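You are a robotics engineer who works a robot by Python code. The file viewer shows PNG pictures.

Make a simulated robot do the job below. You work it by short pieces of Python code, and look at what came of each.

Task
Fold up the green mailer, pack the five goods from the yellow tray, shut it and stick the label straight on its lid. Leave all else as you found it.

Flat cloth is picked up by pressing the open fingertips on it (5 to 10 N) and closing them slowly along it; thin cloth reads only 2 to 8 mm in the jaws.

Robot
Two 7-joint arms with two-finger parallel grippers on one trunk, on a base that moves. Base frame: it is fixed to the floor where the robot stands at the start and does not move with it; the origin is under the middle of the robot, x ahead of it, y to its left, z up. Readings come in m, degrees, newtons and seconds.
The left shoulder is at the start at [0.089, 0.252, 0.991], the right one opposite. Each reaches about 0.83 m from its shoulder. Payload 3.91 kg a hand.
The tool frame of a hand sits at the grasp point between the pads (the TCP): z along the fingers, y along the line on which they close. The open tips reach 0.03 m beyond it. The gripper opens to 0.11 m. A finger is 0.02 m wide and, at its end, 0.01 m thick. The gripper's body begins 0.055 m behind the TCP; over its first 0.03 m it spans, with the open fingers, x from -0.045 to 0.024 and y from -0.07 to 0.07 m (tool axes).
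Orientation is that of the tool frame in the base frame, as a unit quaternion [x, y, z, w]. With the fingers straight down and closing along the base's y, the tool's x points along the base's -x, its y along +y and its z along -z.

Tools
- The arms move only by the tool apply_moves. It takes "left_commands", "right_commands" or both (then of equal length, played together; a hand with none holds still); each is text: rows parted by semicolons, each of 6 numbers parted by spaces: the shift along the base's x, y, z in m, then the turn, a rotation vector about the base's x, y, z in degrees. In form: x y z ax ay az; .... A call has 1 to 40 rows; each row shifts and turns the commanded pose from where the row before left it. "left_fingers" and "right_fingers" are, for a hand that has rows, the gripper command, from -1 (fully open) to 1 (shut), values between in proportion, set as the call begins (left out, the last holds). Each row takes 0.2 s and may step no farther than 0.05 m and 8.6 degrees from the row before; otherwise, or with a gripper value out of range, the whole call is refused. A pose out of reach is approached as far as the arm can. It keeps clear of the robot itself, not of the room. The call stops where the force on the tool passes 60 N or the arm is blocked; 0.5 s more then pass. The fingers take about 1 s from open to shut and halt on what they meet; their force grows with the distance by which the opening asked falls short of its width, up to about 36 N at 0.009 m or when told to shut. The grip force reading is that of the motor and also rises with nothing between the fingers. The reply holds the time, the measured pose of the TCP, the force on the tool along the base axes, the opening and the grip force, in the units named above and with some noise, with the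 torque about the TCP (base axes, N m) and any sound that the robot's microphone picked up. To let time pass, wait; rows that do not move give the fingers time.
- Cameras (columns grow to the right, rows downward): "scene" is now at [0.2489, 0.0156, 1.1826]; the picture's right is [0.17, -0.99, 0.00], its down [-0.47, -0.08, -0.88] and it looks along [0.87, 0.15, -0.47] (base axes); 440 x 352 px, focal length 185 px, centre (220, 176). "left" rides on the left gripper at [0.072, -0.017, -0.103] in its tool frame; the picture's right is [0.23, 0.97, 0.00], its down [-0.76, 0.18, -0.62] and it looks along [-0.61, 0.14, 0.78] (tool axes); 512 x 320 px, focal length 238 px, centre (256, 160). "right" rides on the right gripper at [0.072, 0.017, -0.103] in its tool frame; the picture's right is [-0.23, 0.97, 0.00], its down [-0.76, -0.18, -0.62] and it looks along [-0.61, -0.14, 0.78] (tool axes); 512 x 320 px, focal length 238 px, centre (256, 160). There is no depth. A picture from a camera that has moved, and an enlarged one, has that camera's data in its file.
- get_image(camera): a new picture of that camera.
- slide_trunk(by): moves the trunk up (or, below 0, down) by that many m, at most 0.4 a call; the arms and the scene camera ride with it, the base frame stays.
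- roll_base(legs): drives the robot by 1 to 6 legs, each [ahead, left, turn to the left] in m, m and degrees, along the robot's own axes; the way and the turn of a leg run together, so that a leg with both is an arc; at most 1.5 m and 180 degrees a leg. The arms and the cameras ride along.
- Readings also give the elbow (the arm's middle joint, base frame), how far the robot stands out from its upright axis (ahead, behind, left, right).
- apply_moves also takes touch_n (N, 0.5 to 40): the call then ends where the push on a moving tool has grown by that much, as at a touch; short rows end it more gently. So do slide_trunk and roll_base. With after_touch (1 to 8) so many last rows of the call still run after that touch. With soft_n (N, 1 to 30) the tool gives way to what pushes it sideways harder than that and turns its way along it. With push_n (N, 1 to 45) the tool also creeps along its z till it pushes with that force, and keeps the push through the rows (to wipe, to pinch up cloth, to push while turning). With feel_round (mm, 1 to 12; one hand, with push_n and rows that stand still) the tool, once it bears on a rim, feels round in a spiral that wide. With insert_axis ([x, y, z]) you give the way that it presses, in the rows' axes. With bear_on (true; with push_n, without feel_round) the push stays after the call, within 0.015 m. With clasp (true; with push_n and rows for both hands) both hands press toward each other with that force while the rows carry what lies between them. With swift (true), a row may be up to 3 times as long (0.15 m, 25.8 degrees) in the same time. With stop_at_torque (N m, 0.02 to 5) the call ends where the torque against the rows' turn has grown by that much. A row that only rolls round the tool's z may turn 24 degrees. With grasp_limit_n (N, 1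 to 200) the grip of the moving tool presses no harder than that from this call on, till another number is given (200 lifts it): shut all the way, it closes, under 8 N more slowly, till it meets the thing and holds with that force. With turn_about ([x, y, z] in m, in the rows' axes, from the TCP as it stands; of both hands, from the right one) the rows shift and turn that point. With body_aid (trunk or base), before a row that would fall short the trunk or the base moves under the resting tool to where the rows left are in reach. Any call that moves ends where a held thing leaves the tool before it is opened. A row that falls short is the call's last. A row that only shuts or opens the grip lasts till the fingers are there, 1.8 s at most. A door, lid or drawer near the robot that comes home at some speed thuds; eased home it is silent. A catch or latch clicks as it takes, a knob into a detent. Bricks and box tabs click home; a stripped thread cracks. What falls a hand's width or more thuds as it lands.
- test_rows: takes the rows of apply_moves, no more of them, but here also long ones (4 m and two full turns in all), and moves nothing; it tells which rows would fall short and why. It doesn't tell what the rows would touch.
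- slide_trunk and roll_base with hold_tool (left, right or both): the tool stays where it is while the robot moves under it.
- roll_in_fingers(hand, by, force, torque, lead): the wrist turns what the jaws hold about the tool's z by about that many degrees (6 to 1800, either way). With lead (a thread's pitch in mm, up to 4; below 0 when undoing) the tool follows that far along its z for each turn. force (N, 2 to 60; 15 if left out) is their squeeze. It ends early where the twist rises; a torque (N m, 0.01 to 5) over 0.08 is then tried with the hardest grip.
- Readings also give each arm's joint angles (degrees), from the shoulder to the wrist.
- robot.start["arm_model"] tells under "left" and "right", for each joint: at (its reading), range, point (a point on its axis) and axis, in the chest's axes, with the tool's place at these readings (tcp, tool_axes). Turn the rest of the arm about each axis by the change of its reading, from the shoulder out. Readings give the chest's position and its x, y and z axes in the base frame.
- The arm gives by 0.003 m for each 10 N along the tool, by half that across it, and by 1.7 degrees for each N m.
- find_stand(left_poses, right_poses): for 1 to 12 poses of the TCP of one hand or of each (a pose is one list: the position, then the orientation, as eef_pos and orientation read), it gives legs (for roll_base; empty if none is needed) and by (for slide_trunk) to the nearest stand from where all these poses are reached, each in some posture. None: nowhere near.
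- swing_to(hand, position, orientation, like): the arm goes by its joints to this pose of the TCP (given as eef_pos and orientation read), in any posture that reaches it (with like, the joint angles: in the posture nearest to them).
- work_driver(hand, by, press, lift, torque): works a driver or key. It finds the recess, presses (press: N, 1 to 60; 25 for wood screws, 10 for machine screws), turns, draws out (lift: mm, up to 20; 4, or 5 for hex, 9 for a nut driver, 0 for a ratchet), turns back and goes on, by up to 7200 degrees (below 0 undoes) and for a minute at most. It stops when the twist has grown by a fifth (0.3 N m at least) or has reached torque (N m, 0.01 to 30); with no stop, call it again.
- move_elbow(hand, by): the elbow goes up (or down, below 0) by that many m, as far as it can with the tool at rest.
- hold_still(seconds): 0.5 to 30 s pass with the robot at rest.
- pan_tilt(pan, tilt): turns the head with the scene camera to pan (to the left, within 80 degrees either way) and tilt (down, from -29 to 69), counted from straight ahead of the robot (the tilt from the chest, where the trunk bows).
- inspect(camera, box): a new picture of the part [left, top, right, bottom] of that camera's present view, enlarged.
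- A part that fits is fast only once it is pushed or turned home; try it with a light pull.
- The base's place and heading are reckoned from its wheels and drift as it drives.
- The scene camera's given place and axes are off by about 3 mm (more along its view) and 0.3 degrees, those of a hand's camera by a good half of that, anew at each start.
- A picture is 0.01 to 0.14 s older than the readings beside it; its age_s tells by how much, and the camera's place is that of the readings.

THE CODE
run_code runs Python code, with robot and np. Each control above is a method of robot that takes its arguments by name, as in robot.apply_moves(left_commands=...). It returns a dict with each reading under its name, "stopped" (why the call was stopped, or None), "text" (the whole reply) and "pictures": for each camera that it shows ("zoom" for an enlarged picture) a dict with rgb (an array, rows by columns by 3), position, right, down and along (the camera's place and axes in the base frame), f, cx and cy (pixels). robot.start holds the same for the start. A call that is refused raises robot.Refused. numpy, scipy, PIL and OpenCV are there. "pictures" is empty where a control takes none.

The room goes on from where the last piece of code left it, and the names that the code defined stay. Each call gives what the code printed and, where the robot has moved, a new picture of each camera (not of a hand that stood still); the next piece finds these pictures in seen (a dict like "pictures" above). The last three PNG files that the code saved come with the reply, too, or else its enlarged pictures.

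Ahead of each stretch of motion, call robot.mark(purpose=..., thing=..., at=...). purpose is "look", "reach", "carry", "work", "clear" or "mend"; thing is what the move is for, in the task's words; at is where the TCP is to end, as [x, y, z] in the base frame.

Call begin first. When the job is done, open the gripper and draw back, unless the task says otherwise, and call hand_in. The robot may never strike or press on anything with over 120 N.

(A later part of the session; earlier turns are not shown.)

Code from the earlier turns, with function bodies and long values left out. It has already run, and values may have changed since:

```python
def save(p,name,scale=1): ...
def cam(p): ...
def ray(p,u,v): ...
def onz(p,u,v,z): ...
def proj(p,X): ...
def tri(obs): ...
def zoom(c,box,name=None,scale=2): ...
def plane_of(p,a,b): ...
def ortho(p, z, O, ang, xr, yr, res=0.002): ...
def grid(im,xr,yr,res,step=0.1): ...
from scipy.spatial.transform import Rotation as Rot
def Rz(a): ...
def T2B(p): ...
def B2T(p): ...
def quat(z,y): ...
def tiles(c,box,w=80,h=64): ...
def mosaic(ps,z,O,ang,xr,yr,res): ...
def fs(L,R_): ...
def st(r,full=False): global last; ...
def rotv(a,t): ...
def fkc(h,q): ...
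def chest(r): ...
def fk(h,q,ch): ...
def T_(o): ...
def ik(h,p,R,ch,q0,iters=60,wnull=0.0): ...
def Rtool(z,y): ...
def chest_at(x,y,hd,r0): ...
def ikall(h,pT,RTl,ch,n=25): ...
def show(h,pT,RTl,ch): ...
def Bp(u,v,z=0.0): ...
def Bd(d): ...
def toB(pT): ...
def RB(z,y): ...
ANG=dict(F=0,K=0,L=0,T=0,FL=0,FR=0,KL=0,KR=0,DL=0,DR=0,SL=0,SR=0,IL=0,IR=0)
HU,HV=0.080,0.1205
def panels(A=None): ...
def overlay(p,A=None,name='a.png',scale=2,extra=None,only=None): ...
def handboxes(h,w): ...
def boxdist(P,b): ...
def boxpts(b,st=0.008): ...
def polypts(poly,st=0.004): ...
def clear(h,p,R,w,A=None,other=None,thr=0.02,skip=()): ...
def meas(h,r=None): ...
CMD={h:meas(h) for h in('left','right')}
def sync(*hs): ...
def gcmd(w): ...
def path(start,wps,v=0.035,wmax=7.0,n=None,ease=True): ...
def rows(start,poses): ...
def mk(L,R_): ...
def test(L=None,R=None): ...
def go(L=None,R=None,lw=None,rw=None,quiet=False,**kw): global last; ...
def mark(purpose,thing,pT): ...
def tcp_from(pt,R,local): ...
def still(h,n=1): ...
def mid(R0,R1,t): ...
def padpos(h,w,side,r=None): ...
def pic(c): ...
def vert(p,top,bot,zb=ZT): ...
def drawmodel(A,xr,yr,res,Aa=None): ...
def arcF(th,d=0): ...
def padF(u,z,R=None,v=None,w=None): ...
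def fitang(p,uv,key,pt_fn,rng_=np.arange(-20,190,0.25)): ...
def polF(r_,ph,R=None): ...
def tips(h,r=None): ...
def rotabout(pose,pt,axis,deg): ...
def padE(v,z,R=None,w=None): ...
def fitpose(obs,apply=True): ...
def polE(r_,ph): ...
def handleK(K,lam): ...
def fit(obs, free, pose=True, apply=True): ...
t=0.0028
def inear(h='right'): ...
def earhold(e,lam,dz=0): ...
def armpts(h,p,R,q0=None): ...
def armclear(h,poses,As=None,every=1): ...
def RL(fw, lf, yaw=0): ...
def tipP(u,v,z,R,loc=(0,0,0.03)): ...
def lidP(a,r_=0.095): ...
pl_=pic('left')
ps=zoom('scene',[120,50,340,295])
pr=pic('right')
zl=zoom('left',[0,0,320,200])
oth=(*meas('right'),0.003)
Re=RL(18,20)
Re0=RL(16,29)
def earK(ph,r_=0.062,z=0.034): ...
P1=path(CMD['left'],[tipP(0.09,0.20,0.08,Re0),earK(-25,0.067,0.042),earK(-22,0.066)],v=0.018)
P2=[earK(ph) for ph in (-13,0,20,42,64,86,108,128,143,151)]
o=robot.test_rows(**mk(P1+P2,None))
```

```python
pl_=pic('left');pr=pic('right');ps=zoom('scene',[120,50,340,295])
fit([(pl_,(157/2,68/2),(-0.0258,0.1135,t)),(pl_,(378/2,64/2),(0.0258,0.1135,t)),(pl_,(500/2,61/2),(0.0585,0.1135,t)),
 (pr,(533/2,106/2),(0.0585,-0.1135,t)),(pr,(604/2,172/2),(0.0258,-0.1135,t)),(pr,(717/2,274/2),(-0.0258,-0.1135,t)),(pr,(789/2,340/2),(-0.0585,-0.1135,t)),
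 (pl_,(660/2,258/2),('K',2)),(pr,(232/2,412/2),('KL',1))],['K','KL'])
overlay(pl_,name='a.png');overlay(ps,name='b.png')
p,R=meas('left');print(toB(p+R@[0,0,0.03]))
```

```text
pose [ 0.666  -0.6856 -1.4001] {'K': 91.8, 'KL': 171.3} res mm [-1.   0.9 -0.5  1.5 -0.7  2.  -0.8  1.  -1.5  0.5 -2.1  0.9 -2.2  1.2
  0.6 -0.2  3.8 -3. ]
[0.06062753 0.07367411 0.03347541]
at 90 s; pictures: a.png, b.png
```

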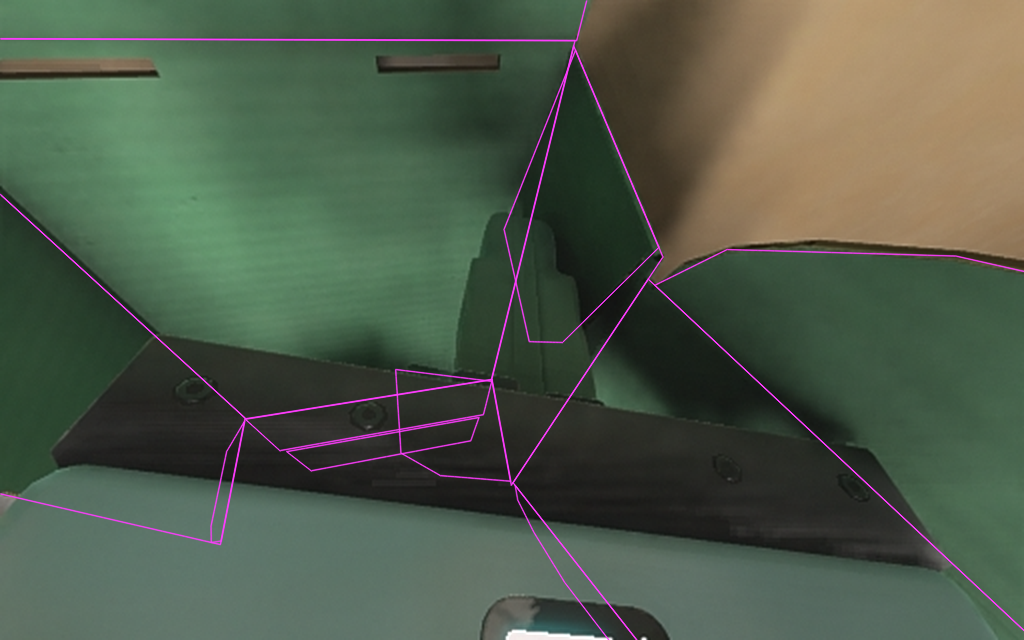

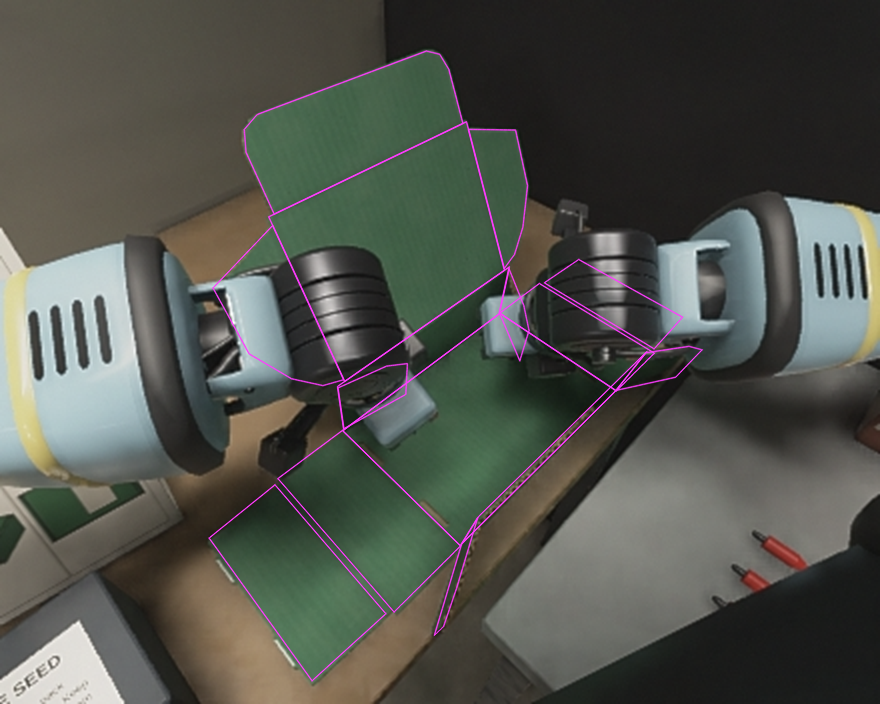

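```python
ANG.update(K=91.5,KL=86,F=80)
sync('left');oth=(*meas('right'),0.003)
Rf=RL(-10,16);Rf2=RL(-4,18)
def earF(ph,r_=0.058,z=0.03): 
    t_=np.radians(ph);return tipP(-0.082+r_*np.sin(t_),0.119+r_*np.cos(t_),z,mid(Rf,Rf2,float(np.clip(ph/90,0,1))))
P0=[earK(ph,0.056) for ph in (148,130,108,86,66)]
P1=path(P0[-1],[tipP(0.005,0.165,0.045,mid(Re,Rf,0.2)),tipP(-0.06,0.175,0.095,mid(Re,Rf,0.7)),tipP(-0.122,0.168,0.092,Rf),earF(-50,0.06,0.04)],v=0.028)
P2=[earF(ph) for ph in (-42,-28,-8,14,38,62,86,110,132,150,160)]
for i,ps_ in enumerate(P1): print(i,clear('left',*ps_,0,other=oth,thr=0.015))
for ph in (-42,14,86,132,160): print(ph,clear('left',*earF(ph),0,A=dict(FL=ph+13),other=oth,thr=0.015))
test(L=P0+P1+P2);armclear('left',P0+P1+P2,every=4)
```

```text
0 
1 
2 
3 
4 
5 
6 
7 
8 FL/f+ 3
9 FL/f+ -2
-42 FL/f+ -5
14 FL/f+ -5
86 FL/f- 3, KL/F+ 11
132 FL/f- 3, hand/body 13
160 F/f- 12, FL/f- 6, hand/wrist -3
TEST 26 0 every row is in reach
   arm 0 e0 elb [ 0.78 -0.25  1.04] [114   2 -92  97  59 -76  22] {}
   arm 4 e0 elb [ 0.8  -0.2   1.04] [114  11 -93 115  56 -80  30] {}
   arm 8 e0 elb [ 0.81 -0.19  1.06] [115  12 -83 121  75 -85  37] {}
   arm 12 e0 elb [ 0.79 -0.23  1.04] [111   4 -81 121  81 -84  48] {}
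   arm 16 e0 elb [ 0.79 -0.21  1.  ] [106   8 -87 120  74 -79  44] {}
   arm 20 e0 elb [ 0.8  -0.2   1.02] [108  11 -86 110  75 -77  31] {}
   arm 24 e0 elb [ 0.77 -0.27  1.02] [109  -3 -87  96  73 -77  31] {}
   arm 25 e0 elb [ 0.76 -0.28  1.02] [109  -4 -88  96  73 -77  32] {}
at 90 s; pictures: scene
```

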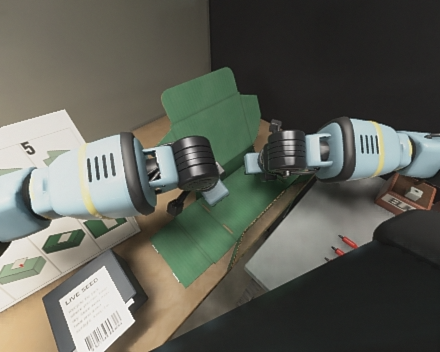

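```python
Rf=RL(-5,16);Rf2=RL(-6,31)
def earF(ph,r_=0.058,z=0.03): 
    t_=np.radians(ph);return tipP(-0.082+r_*np.sin(t_),0.119+r_*np.cos(t_),z,mid(Rf,Rf2,float(np.clip((ph-20)/110,0,1))))
P1=path(P0[-1],[tipP(0.005,0.165,0.048,mid(Re,Rf,0.2)),tipP(-0.06,0.172,0.097,mid(Re,Rf,0.7)),tipP(-0.132,0.158,0.094,Rf),earF(-58,0.062,0.04)],v=0.028)
P2=[earF(ph) for ph in (-48,-32,-10,14,38,62,86,110,132,149,158)]
for i,ps_ in enumerate(P1): print(i,clear('left',*ps_,0,other=oth,thr=0.015))
for ph in (86,132,158): print(ph,clear('left',*earF(ph),0,A=dict(FL=ph+13),other=oth,thr=0.015))
o=robot.test_rows(**mk(P0+P1+P2,None));print(o['text'])
if 'every row' in o['text']:
    mark('reach','green mailer: front left ear',P1[-1][0])
    r=go(L=P0+P1)
    overlay(pic('left'),name='a.png');overlay(zoom('scene',[120,50,340,295]),name='b.png');overlay(pic('right'),name='c.png')
```

```text
0 
1 
2 
3 
4 
5 
6 
7 
8 FL/f+ 10
9 FL/F+ 4
86 FL/f- 3, KL/F+ 11
132 FL/f- 3, hand/body 38
158 F/f- 13, FL/f- 6, hand/body 25
every row is in reach
  left err mm [2.3 1.2 1.9] deg [ 0.  -0.2 -0.3]
L T[0.5402, -0.5211, 0.8706] F[0.7, -0.5, -0.5] w=0.0002 g=28.2 elbT[0.78, -0.25, 1.02] q[109, 1, -89, 119, 72, -83, 50]
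R T[0.6801, -0.7533, 0.8471] F[-1.6, -6.6, 21.4] w=0.0024 g=36.1 elbT[0.36, -0.89, 1.02] q[98, 58, -80, 127, -138, 84, 84]
  stopped: None | t: 93.9 | right_still pressing with: 22 | left joints allow a turn about the tool's z of: [230.0, -140.0]
at 94 s; pictures: scene, left, a.png, b.png, c.png
```

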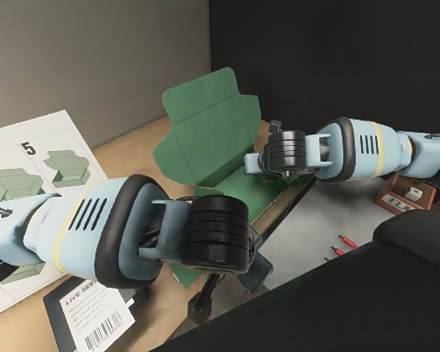

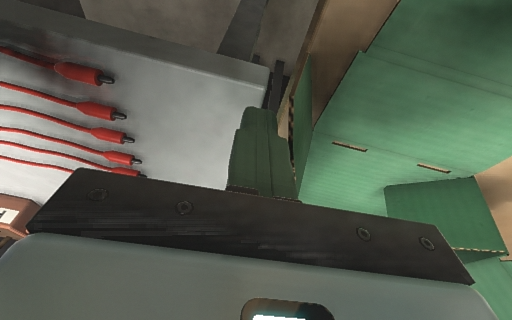

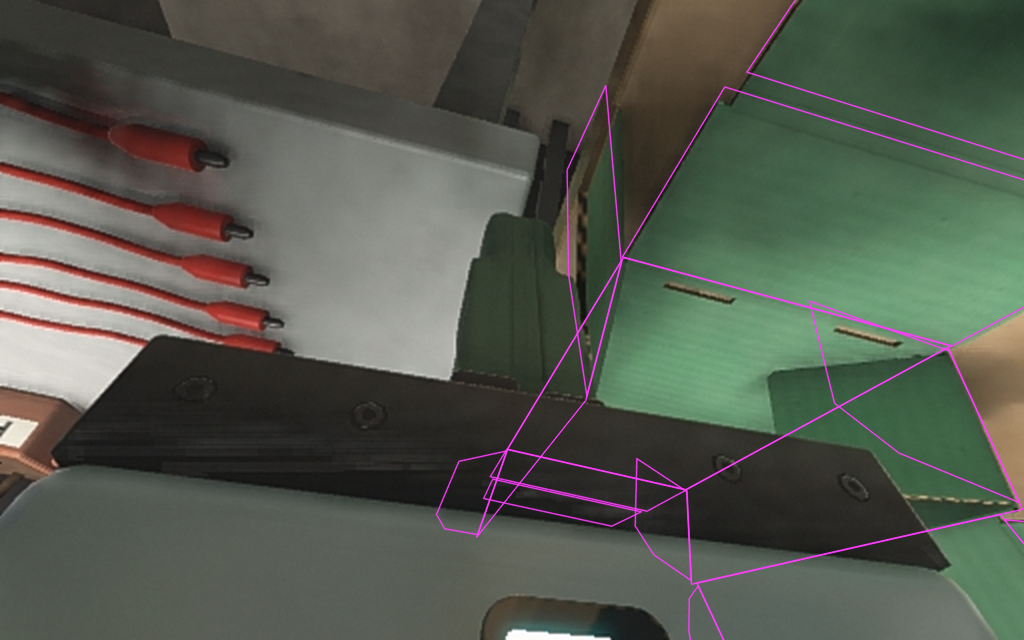

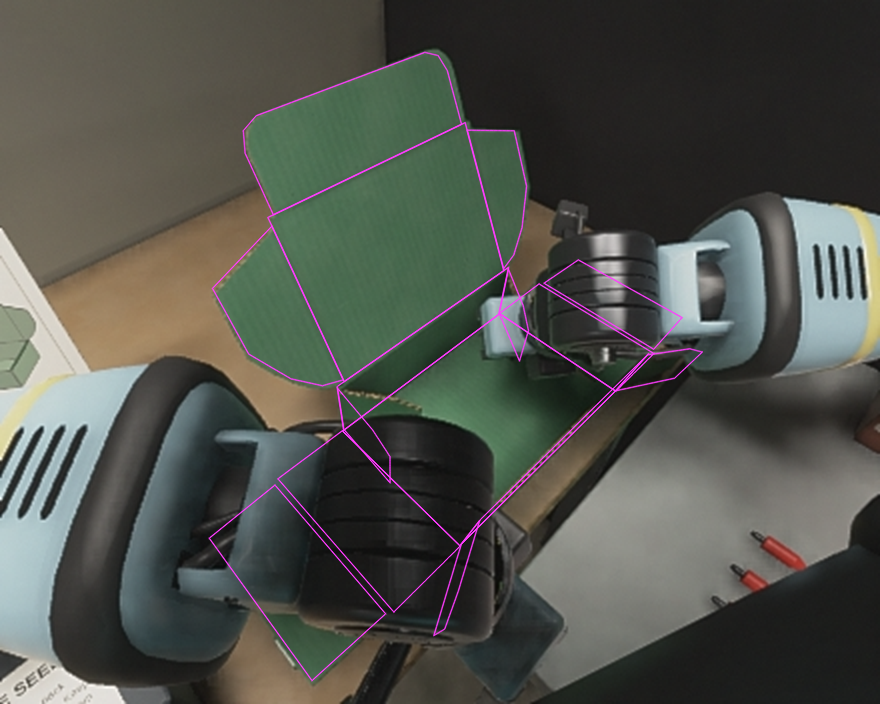

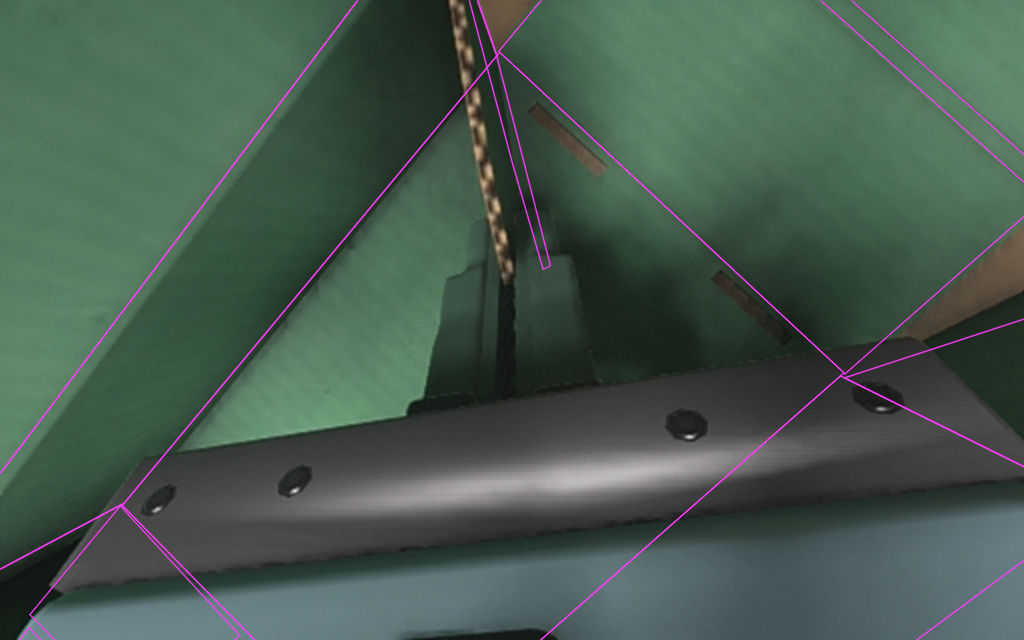

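```python
ANG.update(KL=128,KR=127)
mark('work','green mailer: fold the front left ear in',P2[-1][0])
r=go(L=P2+[P2[-1]]*2)
overlay(pic('left'),dict(FL=160,F=72),name='a.png');overlay(zoom('scene',[120,50,340,295]),dict(FL=160,F=72),name='b.png')
```

```text
left err mm [1.9 2.9 0.3] deg [ 0.3 -0.2  0.1]
L T[0.6123, -0.6007, 0.8559] F[0.1, 0.2, -0.1] w=0.0002 g=28.2 elbT[0.78, -0.24, 0.99] q[105, 4, -87, 106, 62, -67, 36]
R T[0.6801, -0.7533, 0.8471] F[-1.5, -6.9, 22.8] w=0.0021 g=35.2 elbT[0.36, -0.89, 1.02] q[98, 58, -80, 127, -138, 84, 84]
  stopped: None | t: 96.6 | left_mean force: [-0.09, 0.42, 0.62] | right_mean force: [4.19, -5.45, 22.92] | right_still pressing with: 22 | left joints allow a turn about the tool's z of: [230.0, -170.0]
at 97 s; pictures: scene, left, a.png, b.png
```

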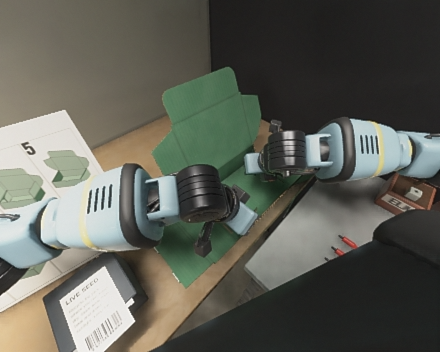

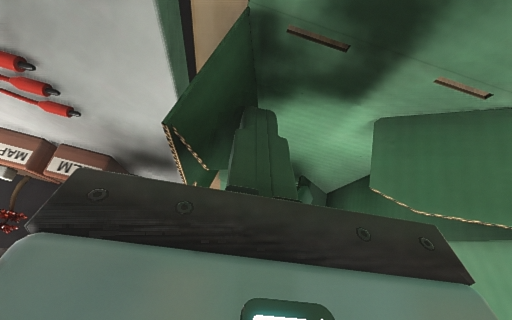

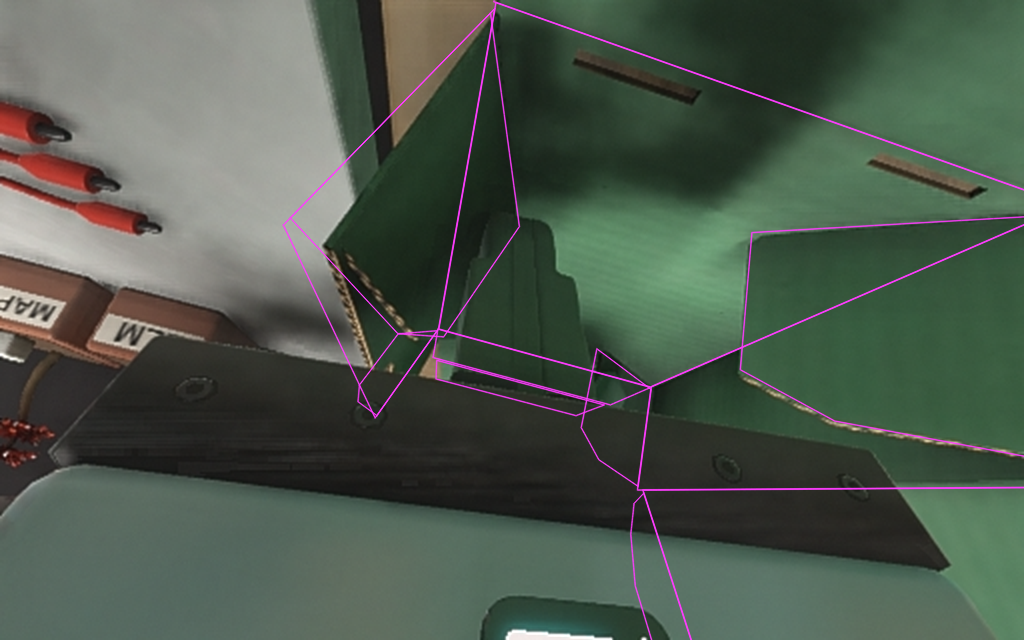

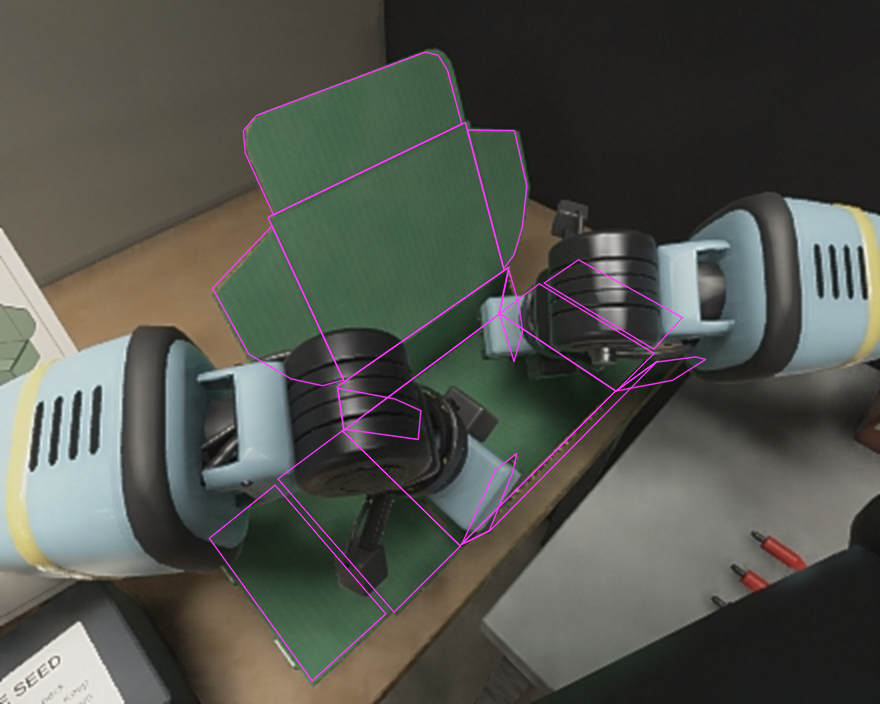

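```python
ANG.update(FL=80,KL=86,F=80,K=89)
sync('left','right')
wW=0.10;b=np.radians(2.6);uW=0.011
def RW(lean): l=np.radians(lean);return RB((0,-np.sin(l),-np.cos(l)),(0,1,0))
def padW(v,z,lean=2.6,w=None,side=1,u=None): 
    R=RW(lean);return (tcp_from(Bp(uW if u is None else u,v,z),R,(0,side*(wW if w is None else w)/2,0.03)),R)
P0=[earF(ph,0.056) for ph in (152,134,112,88,66)]
P1=path(P0[-1],[(Bp(-0.02,0.185,0.085),mid(P0[-1][1],RW(2.6),0.25)),(padW(0.28,0.05)[0],mid(P0[-1][1],RW(2.6),0.85)),padW(0.283,0.012)],v=0.025,wmax=8.3)
print(len(P1))
for i,ps_ in enumerate(P1): print(i,clear('left',*ps_,0.1*min(1,i/5),other=oth,thr=0.012),end=' ; ')
p,R=CMD['right']
tg=rotabout((p,R),Bp(HU,0,0.0014),Bd((0,1,0)),3.5);tg=(tg[0]+[0,-0.004,0.0105],tg[1])
PRr=path(CMD['right'],[tg],n=5,ease=False)
test(P0+P1,PRr);armclear('left',P0+P1,every=5)
```

```text
13
0  ; 1  ; 2  ; 3  ; 4  ; 5  ; 6  ; 7  ; 8  ; 9  ; 10  ; 11  ; 12 table/f+ 11.5 ; TEST 18 5 every row is in reach
   arm 0 e0 elb [ 0.78 -0.23  0.99] [104   5 -87 106  62 -67  36] {}
   arm 5 e0 elb [ 0.8  -0.18  1.02] [108  14 -86 115  71 -76  40] {}
   arm 10 e0 elb [ 0.81 -0.16  1.03] [110  17 -83 120  74 -87  75] {}
   arm 15 e0 elb [ 0.81 -0.16  1.02] [109  18 -81 117  78 -95 107] {}
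   arm 17 e0 elb [ 0.8  -0.16  1.  ] [105  17 -84 114  76 -95 117] {}
at 97 s; pictures: scene
```

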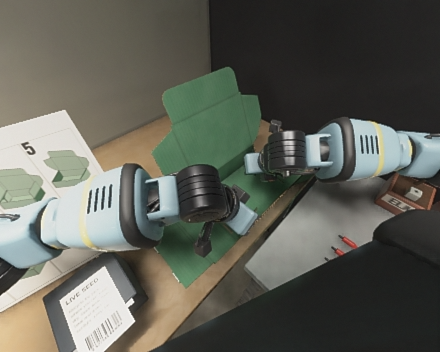

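```python
mark('reach','green mailer: left side wall edge',P1[-1][0])
r=go(L=P0+P1[:2],R=PRr,quiet=True)
r=go(L=P1[2:],lw=wW)
pl_=pic('left');pr=pic('right');ps=zoom('scene',[120,50,340,295])
overlay(pl_,name='a.png');overlay(ps,name='b.png');overlay(pr,name='c.png')
```

```text
left err mm [-0.  -1.6  1.5] deg [ 0.  -0.6 -0.3]
L T[0.6827, -0.4532, 0.8457] F[-0.7, -0.6, 0.2] w=0.1002 g=0.0 elbT[0.8, -0.16, 1.0] q[105, 17, -84, 114, 75, -96, 117]
R T[0.6838, -0.755, 0.8523] F[-2.1, -1.8, 6.3] w=0.0020 g=35.6 elbT[0.37, -0.88, 1.02] q[101, 57, -80, 124, -132, 87, 80]
  stopped: None | t: 102.4 | left joints allow a turn about the tool's z of: [290.0, -60.0]
at 102 s; pictures: scene, right, left, a.png, b.png, c.png
```

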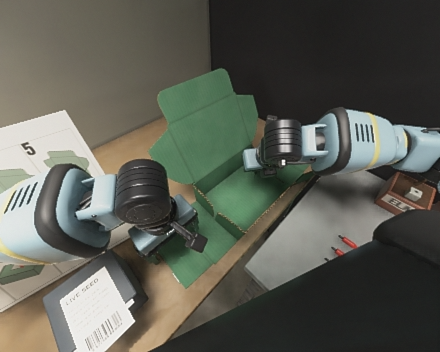

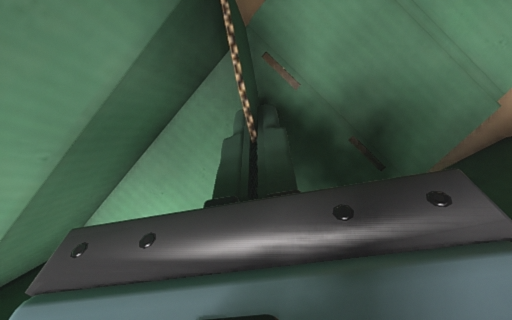

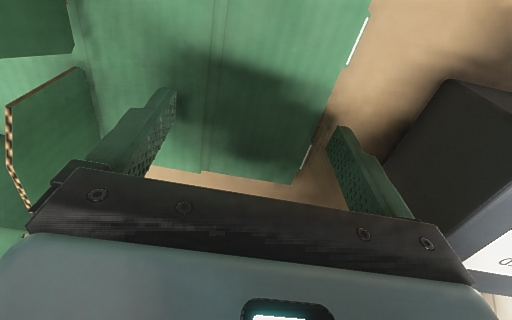

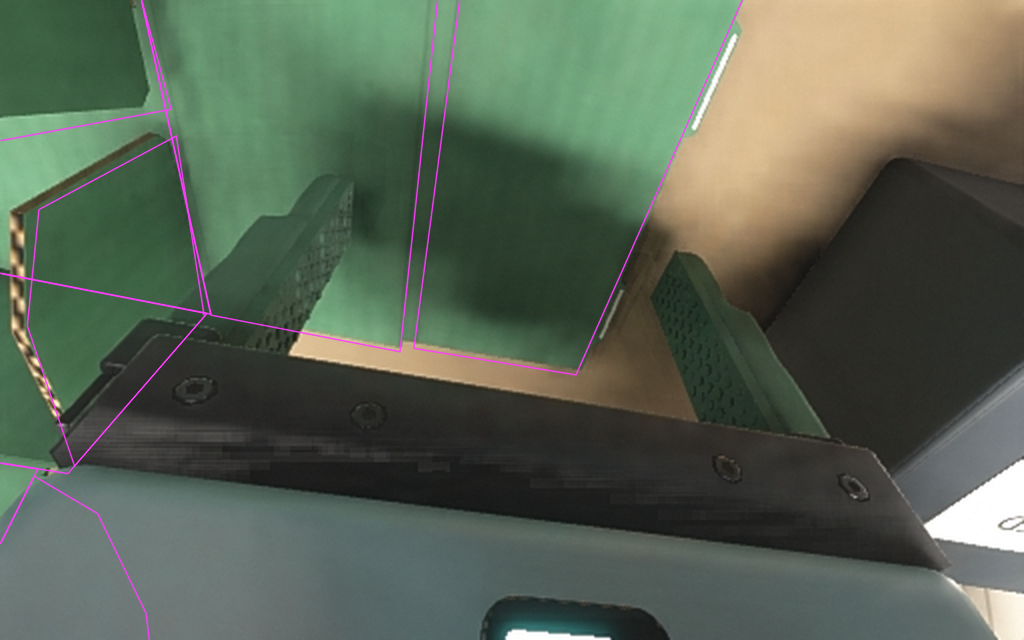

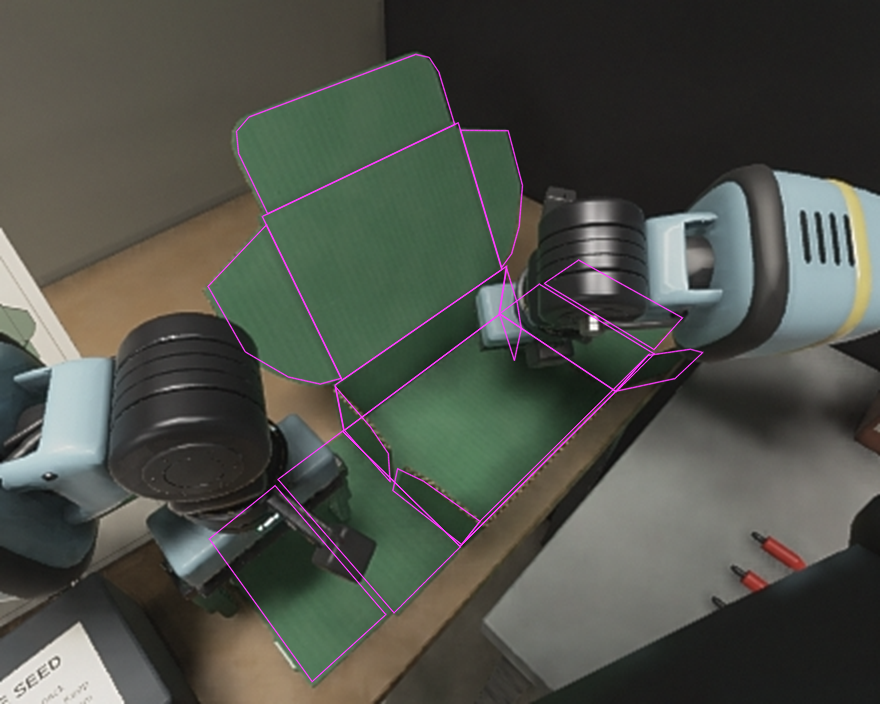

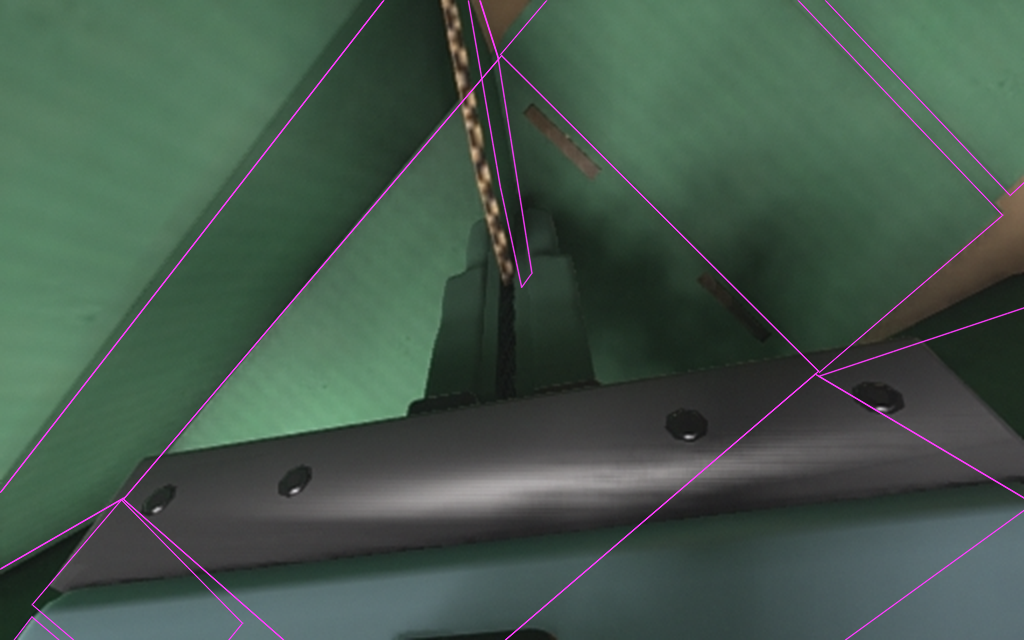

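```python
sync('right')
mark('work','green mailer: hold the box by the back right ear',CMD['right'][0])
r=go(R=still('right',4),push_n=17,bear_on=True,insert_axis=[0,0,-1],quiet=True)
fit([(pl_,(574/2,368/2),(0.074,0.274,t)),(pl_,(401/2,343/2),(0.0805,0.1985,t)),
 (pr,(528/2,107/2),(0.0585,-0.1135,t)),(pr,(597/2,174/2),(0.0258,-0.1135,t)),(pr,(702/2,275/2),(-0.0258,-0.1135,t)),(pr,(767/2,339/2),(-0.0585,-0.1135,t)),(pl_,(15/2,213/2),('KL',2)),(pl_,(17/2,325/2),('KL',3))],['KL'])
sync('left')
mark('reach','green mailer: left side wall edge',padW(0.275,0)[0])
r=go(L=[padW(0.2805,z_) for z_ in (0.006,0.002,0.0,-0.002,-0.004)],touch_n=2.5,quiet=True)
print('pad',np.round(padpos('left',wW,1),4),r['stopped'])
p,R=CMD['left']
r=go(L=[(p+Bd((0,-d,-0.0001)),R) for d in (0.002,0.004,0.0055,0.007,0.008,0.009)],touch_n=3)
print('pad',np.round(padpos('left',wW,1),4))
zoom('left',[280,90,400,165],'b.png')
```

```text
pose [ 0.6664 -0.6877 -0.6131] {'KL': 86.9} res mm [ 1.8  1.5 -0.5  2.9  0.8  0.3  0.3 -0.3  0.1 -0.5 -0.2 -1.2  1.3 -2.7
 -0.8 -1.2]
pad [ 0.0118  0.2825 -0.0004] stopped in row 5 (left hand): the force on the tool changed by as much as was asked; the commanded pose now lies on the row's line, as far along as the tool got
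  left err mm [1.2 3.6 0.9] deg [0. 0. 0.]
L T[0.6816, -0.4594, 0.8325] F[0.6, -1.1, 1.7] w=0.0999 g=0.1 elbT[0.8, -0.17, 0.99] q[104, 16, -85, 113, 74, -95, 117]
R T[0.6826, -0.7541, 0.8512] F[-5.1, -0.4, 16.1] w=0.0021 g=35.6 elbT[0.36, -0.88, 1.02] q[100, 57, -80, 125, -134, 86, 81]
  stopped: stopped in row 4 (left hand): the force on the tool changed by as much as was asked; the commanded pose now lies on the row's line, as far along as the tool got | t: 106.2 | right_still pressing with: 17 | left joints allow a turn about the tool's z of: [290.0, -60.0] | stopped in row 4 (left hand): the force on the tool changed by as much as was asked; the commanded pose now lies on the row's line, as far along as the tool got
pad [0.013  0.2771 0.0004]
at 106 s; pictures: scene, left, b.png
```

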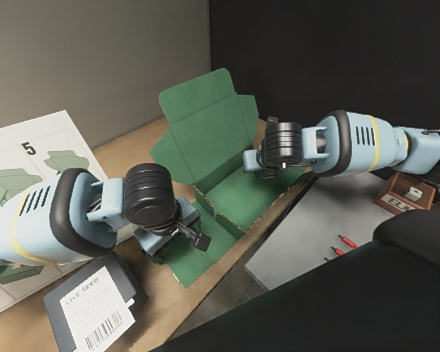

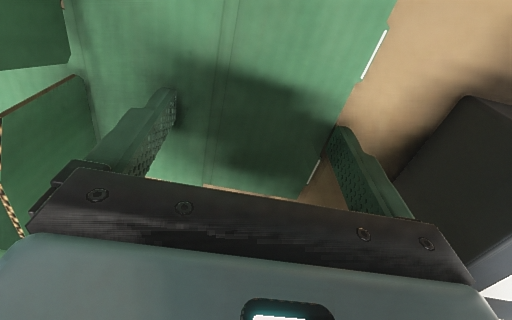

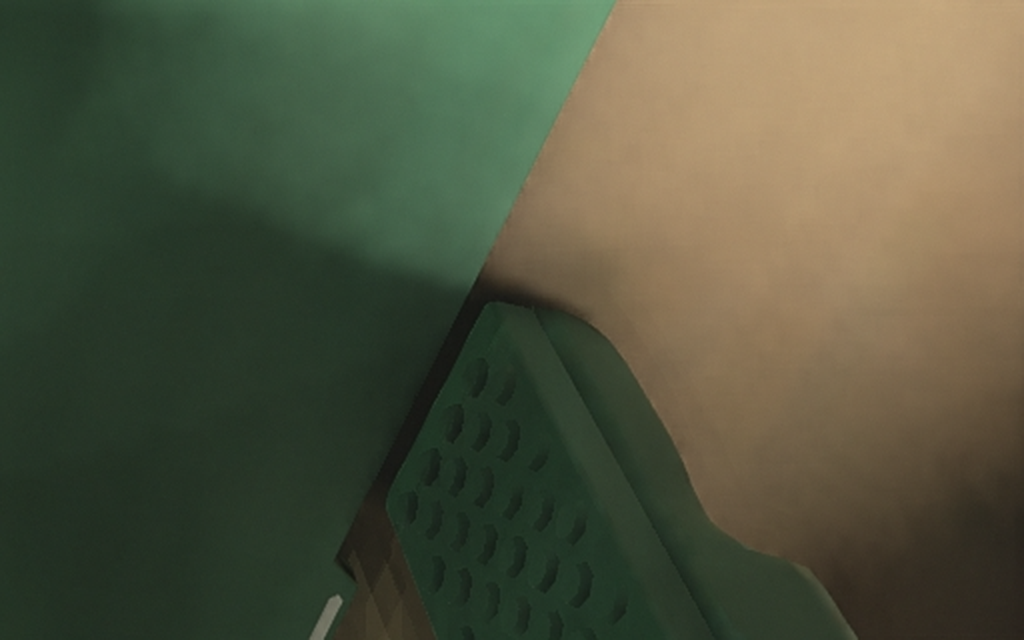

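```python
p,R=CMD['left']
r=go(L=[(p+Bd((0,-0.002,0.0002)),R),(p+Bd((0,-0.0042,0.0002)),R),(p+Bd((0,-0.0042,0.0002)),R),(p+Bd((0,-0.0042,0.0002)),R)])
print('pad',np.round(padpos('left',wW,1),4))
zoom('left',[280,90,400,165],'b.png')
```

```text
left err mm [-0.8  1.8  0.3] deg [0.2 0.1 0.2]
L T[0.6808, -0.4618, 0.833] F[0.2, 2.5, 0.5] w=0.1002 g=1.5 elbT[0.8, -0.17, 0.99] q[104, 15, -85, 112, 74, -95, 117]
R T[0.6827, -0.754, 0.8511] F[-5.1, 0.5, 17.8] w=0.0021 g=36.5 elbT[0.37, -0.88, 1.02] q[100, 57, -80, 125, -134, 86, 81]
  stopped: None | t: 107.2 | left_mean force: [-1.79, 1.33, 0.55] | right_mean force: [-1.9, -4.12, 15.98] | right_still pressing with: 17 | left joints allow a turn about the tool's z of: [290.0, -60.0]
pad [0.012  0.2748 0.001 ]
at 107 s; pictures: scene, b.png
```

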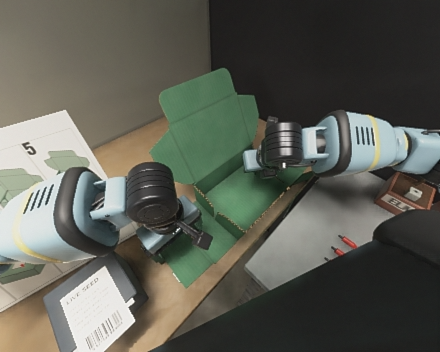

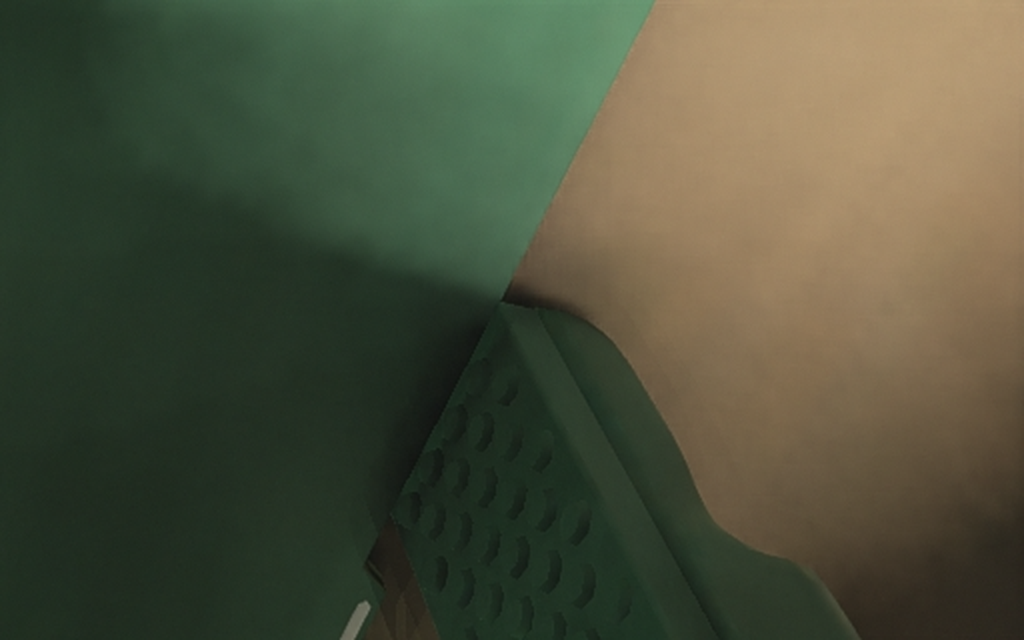

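```python
p,R=CMD['left']
r=go(L=[(p+Bd((0,-0.0006,-0.0012)),R),(p+Bd((0,-0.0016,-0.0012)),R)],quiet=True)
print(np.round(B2T(r['left_contact_force']),1),np.round(padpos('left',wW,1),4))
p0,R0=CMD['left'];pad0=p0+R0@np.array([0,wW/2,0.03])
def arcI(io,d,lean):
    a=np.radians(io);x=0.0056*np.cos(a/2)+(0.070-d)*np.cos(a)-0.0756;z_=0.0056*np.sin(a/2)+(0.070-d)*np.sin(a)
    Q=Rot.from_rotvec(np.radians(lean)*Bd((-1,0,0))).as_matrix();R=Q@R0
    return (pad0+Bd((0,x,z_))-R@np.array([0,wW/2,0.03]),R)
P=[arcI(*a) for a in ((3,0.0003,0),(11,0.0008,0),(22,0.0013,0.5),(34,0.0018,1.5),(46,0.0022,3),(58,0.0024,4.5),(70,0.002,6),(82,0.0015,7),(92,0.001,7))]
print(P[-1][1][:,2],clear('left',*P[-3],wW,other=oth))
mark('work','green mailer: fold the left inner wall up',P[-1][0])
r=go(L=P+[P[-1]]*2);print('pad',np.round(padpos('left',wW,1),4))
overlay(pic('left'),dict(IL=90),name='a.png');overlay(zoom('scene',[120,50,340,295]),dict(IL=90),name='b.png')
```

```text
[1.4 3.7 3.2] [0.012  0.2745 0.0008]
[-6.53502600e-04 -1.64347338e-01 -9.86402314e-01] KL/f- 15
  left err mm [-0.7  2.6  1. ] deg [0.1 0.1 0.2]
L T[0.6801, -0.5324, 0.9112] F[0.6, 1.2, 3.0] w=0.1001 g=0.8 elbT[0.79, -0.22, 1.03] q[110, 6, -77, 103, 78, -95, 116]
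R T[0.6843, -0.7562, 0.8504] F[-3.6, -2.4, 17.2] w=0.0021 g=35.6 elbT[0.37, -0.88, 1.02] q[100, 57, -80, 124, -134, 86, 81]
  stopped: None | t: 110.0 | left_mean force: [-0.98, 0.47, 2.35] | right_mean force: [0.31, -2.59, 15.78] | right_still pressing with: 17 | left joints allow a turn about the tool's z of: [290.0, -60.0]
pad [0.012  0.1998 0.0735]
at 110 s; pictures: scene, left, a.png, b.png
```

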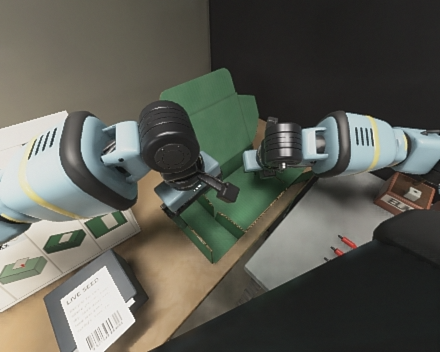

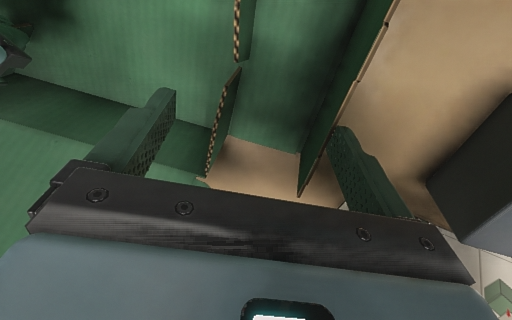

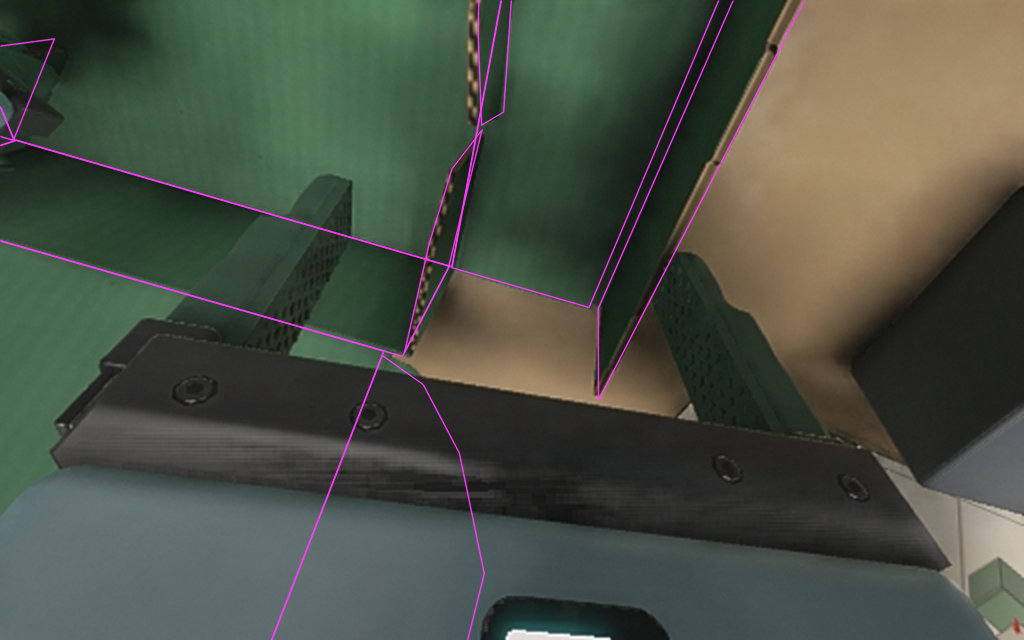

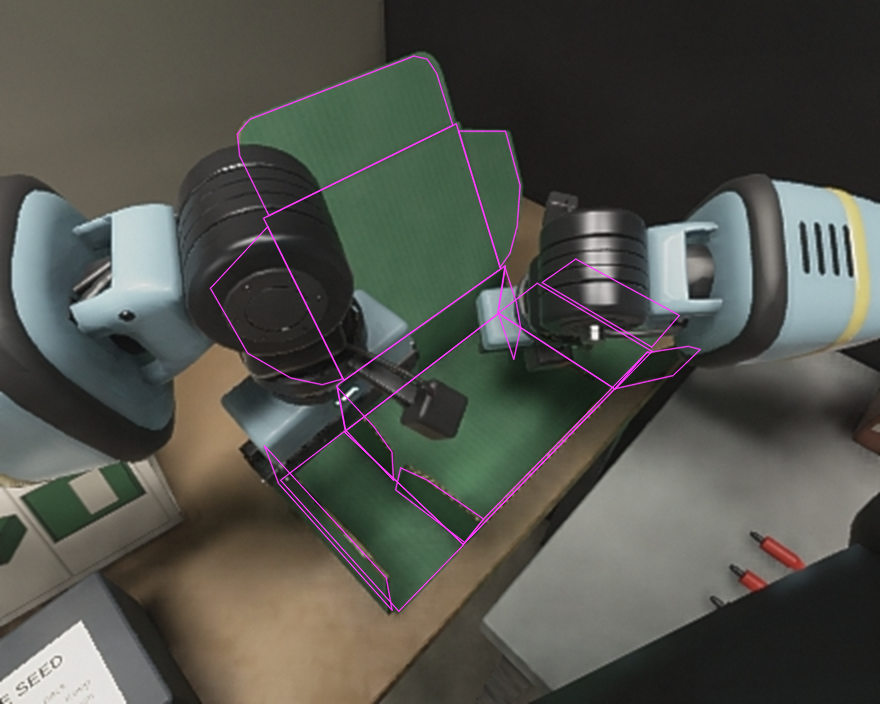

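```python
sync('left');uW=0.004
def tcpW(v,z,lean,u=None):   # tip centre between the fingers
    R=RW(lean);return (tcp_from(Bp(uW if u is None else u,v,z),R,(0,0,0.03)),R)
wW=0.06
P=path(CMD['left'],[tcpW(0.172,0.083,10),tcpW(0.215,0.079,11),tcpW(0.241,0.060,12),tcpW(0.238,0.042,12)],v=0.016)
mark('reach','green mailer: left inner wall',P[-1][0])
r=go(L=P,lw=wW);print('pad',np.round(padpos('left',wW,1),4))
pl_=pic('left');ps=zoom('scene',[120,50,340,295])
overlay(pl_,dict(IL=45),name='a.png');overlay(ps,dict(IL=45),name='b.png')
```

```text
left err mm [-0.7 -0.9 -1.8] deg [-0.3  0.2 -0.1]
L T[0.6723, -0.4444, 0.8695] F[-0.1, 1.1, -0.5] w=0.0600 g=0.3 elbT[0.81, -0.13, 1.0] q[103, 22, -79, 123, 72, -92, 120]
R T[0.6844, -0.756, 0.8501] F[-4.0, -1.7, 17.4] w=0.0021 g=36.1 elbT[0.37, -0.88, 1.02] q[100, 57, -80, 124, -134, 86, 81]
  stopped: None | t: 112.2 | right_still pressing with: 17 | left joints allow a turn about the tool's z of: [290.0, -60.0]
pad [0.0033 0.2662 0.0338]
at 112 s; pictures: scene, left, a.png, b.png
```

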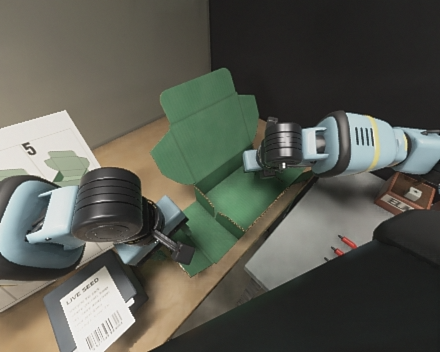

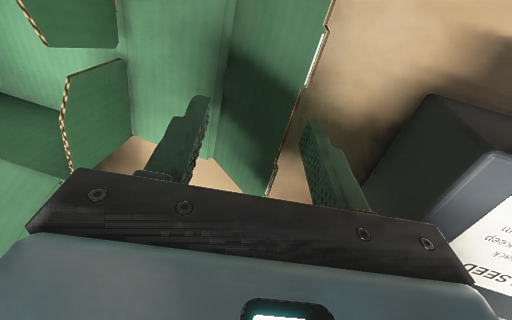

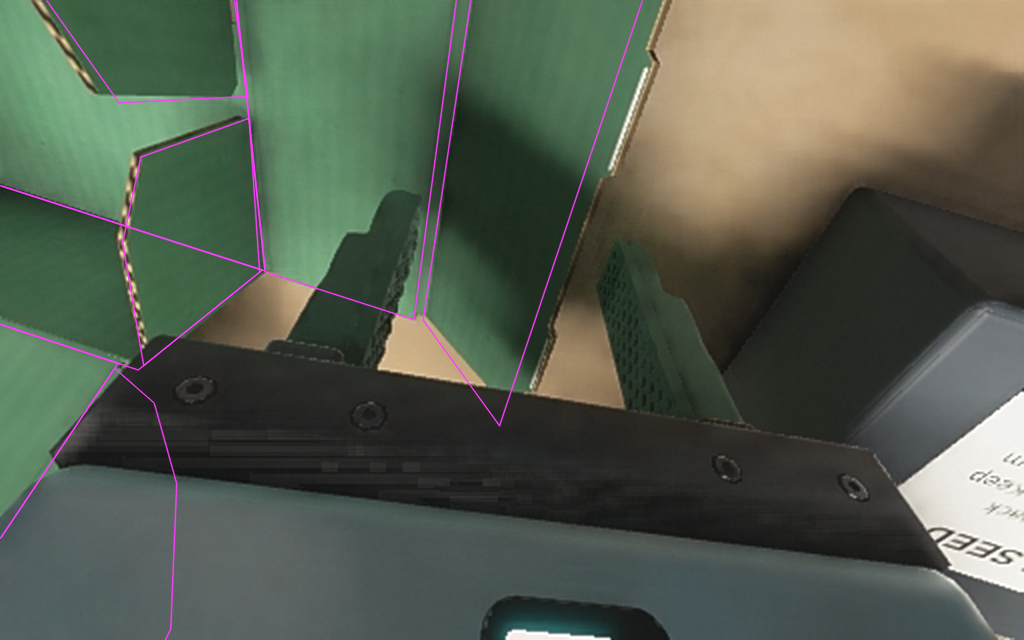

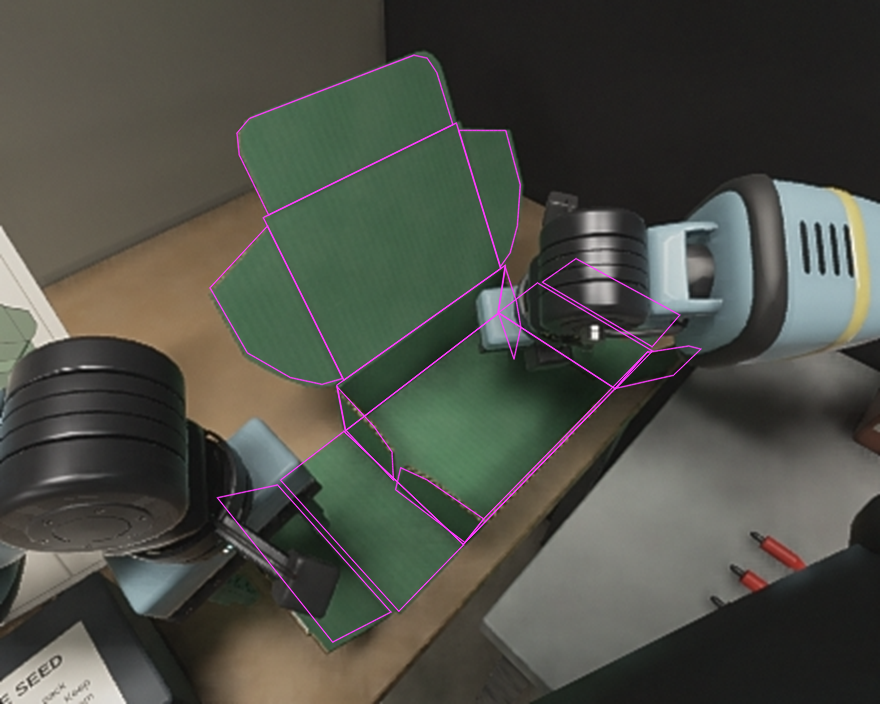

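```python
HV1=0.1215;LO=0.0775
def wingpt(th,psi,d,sg=1):
    a,b_=np.radians(th),np.radians(psi);m=(a+b_)/2
    return sg*(HV1+LO*np.cos(a)+0.0056*np.cos(m)+d*np.cos(b_)),0.0014+LO*np.sin(a)+0.0056*np.sin(m)+d*np.sin(b_)
def hold(th,psi,d=0.046): 
    v_,z_=wingpt(th,psi,d);return tcpW(v_,z_,90-psi)
P=[padW(0.2+r_*np.cos(np.radians(ph)),0.0014+r_*np.sin(np.radians(ph)),12) for r_,ph in ((0.067,30),(0.064,37),(0.062,46),(0.059,55))]
mark('work','green mailer: raise the left side wall',hold(80,100)[0])
r=go(L=P,quiet=True)
r=go(L=path(CMD['left'],[hold(0,78)],n=3,ease=False)+[hold(0,78)]*2,lw=0)
P=[hold(*a) for a in ((3,79),(10,82),(20,86),(32,90),(45,93),(58,96),(70,98),(79,100),(83,101))]
print(clear('left',*P[-1],0.003,A=dict(SL=83,IL=18),other=oth,skip=('IL',)));test(L=P)
```

```text
left err mm [ 0.5 -0.2 -2.1] deg [-0.   0.   0.1]
L T[0.6732, -0.4687, 0.8772] F[-1.0, 2.6, 0.7] w=0.0019 g=35.9 elbT[0.81, -0.16, 1.0] q[104, 18, -78, 118, 73, -92, 120]
R T[0.6845, -0.7561, 0.85] F[-2.2, -1.2, 16.8] w=0.0021 g=35.5 elbT[0.37, -0.88, 1.02] q[100, 57, -80, 124, -134, 86, 81]
  stopped: None | t: 115.2 | left_mean force: [-2.96, 1.04, 1.59] | right_mean force: [0.84, -3.4, 16.13] | right_still pressing with: 17 | left joints allow a turn about the tool's z of: [290.0, -60.0]
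hand/cam -2
TEST 9 0 every row is in reach
at 115 s; pictures: scene, left
```

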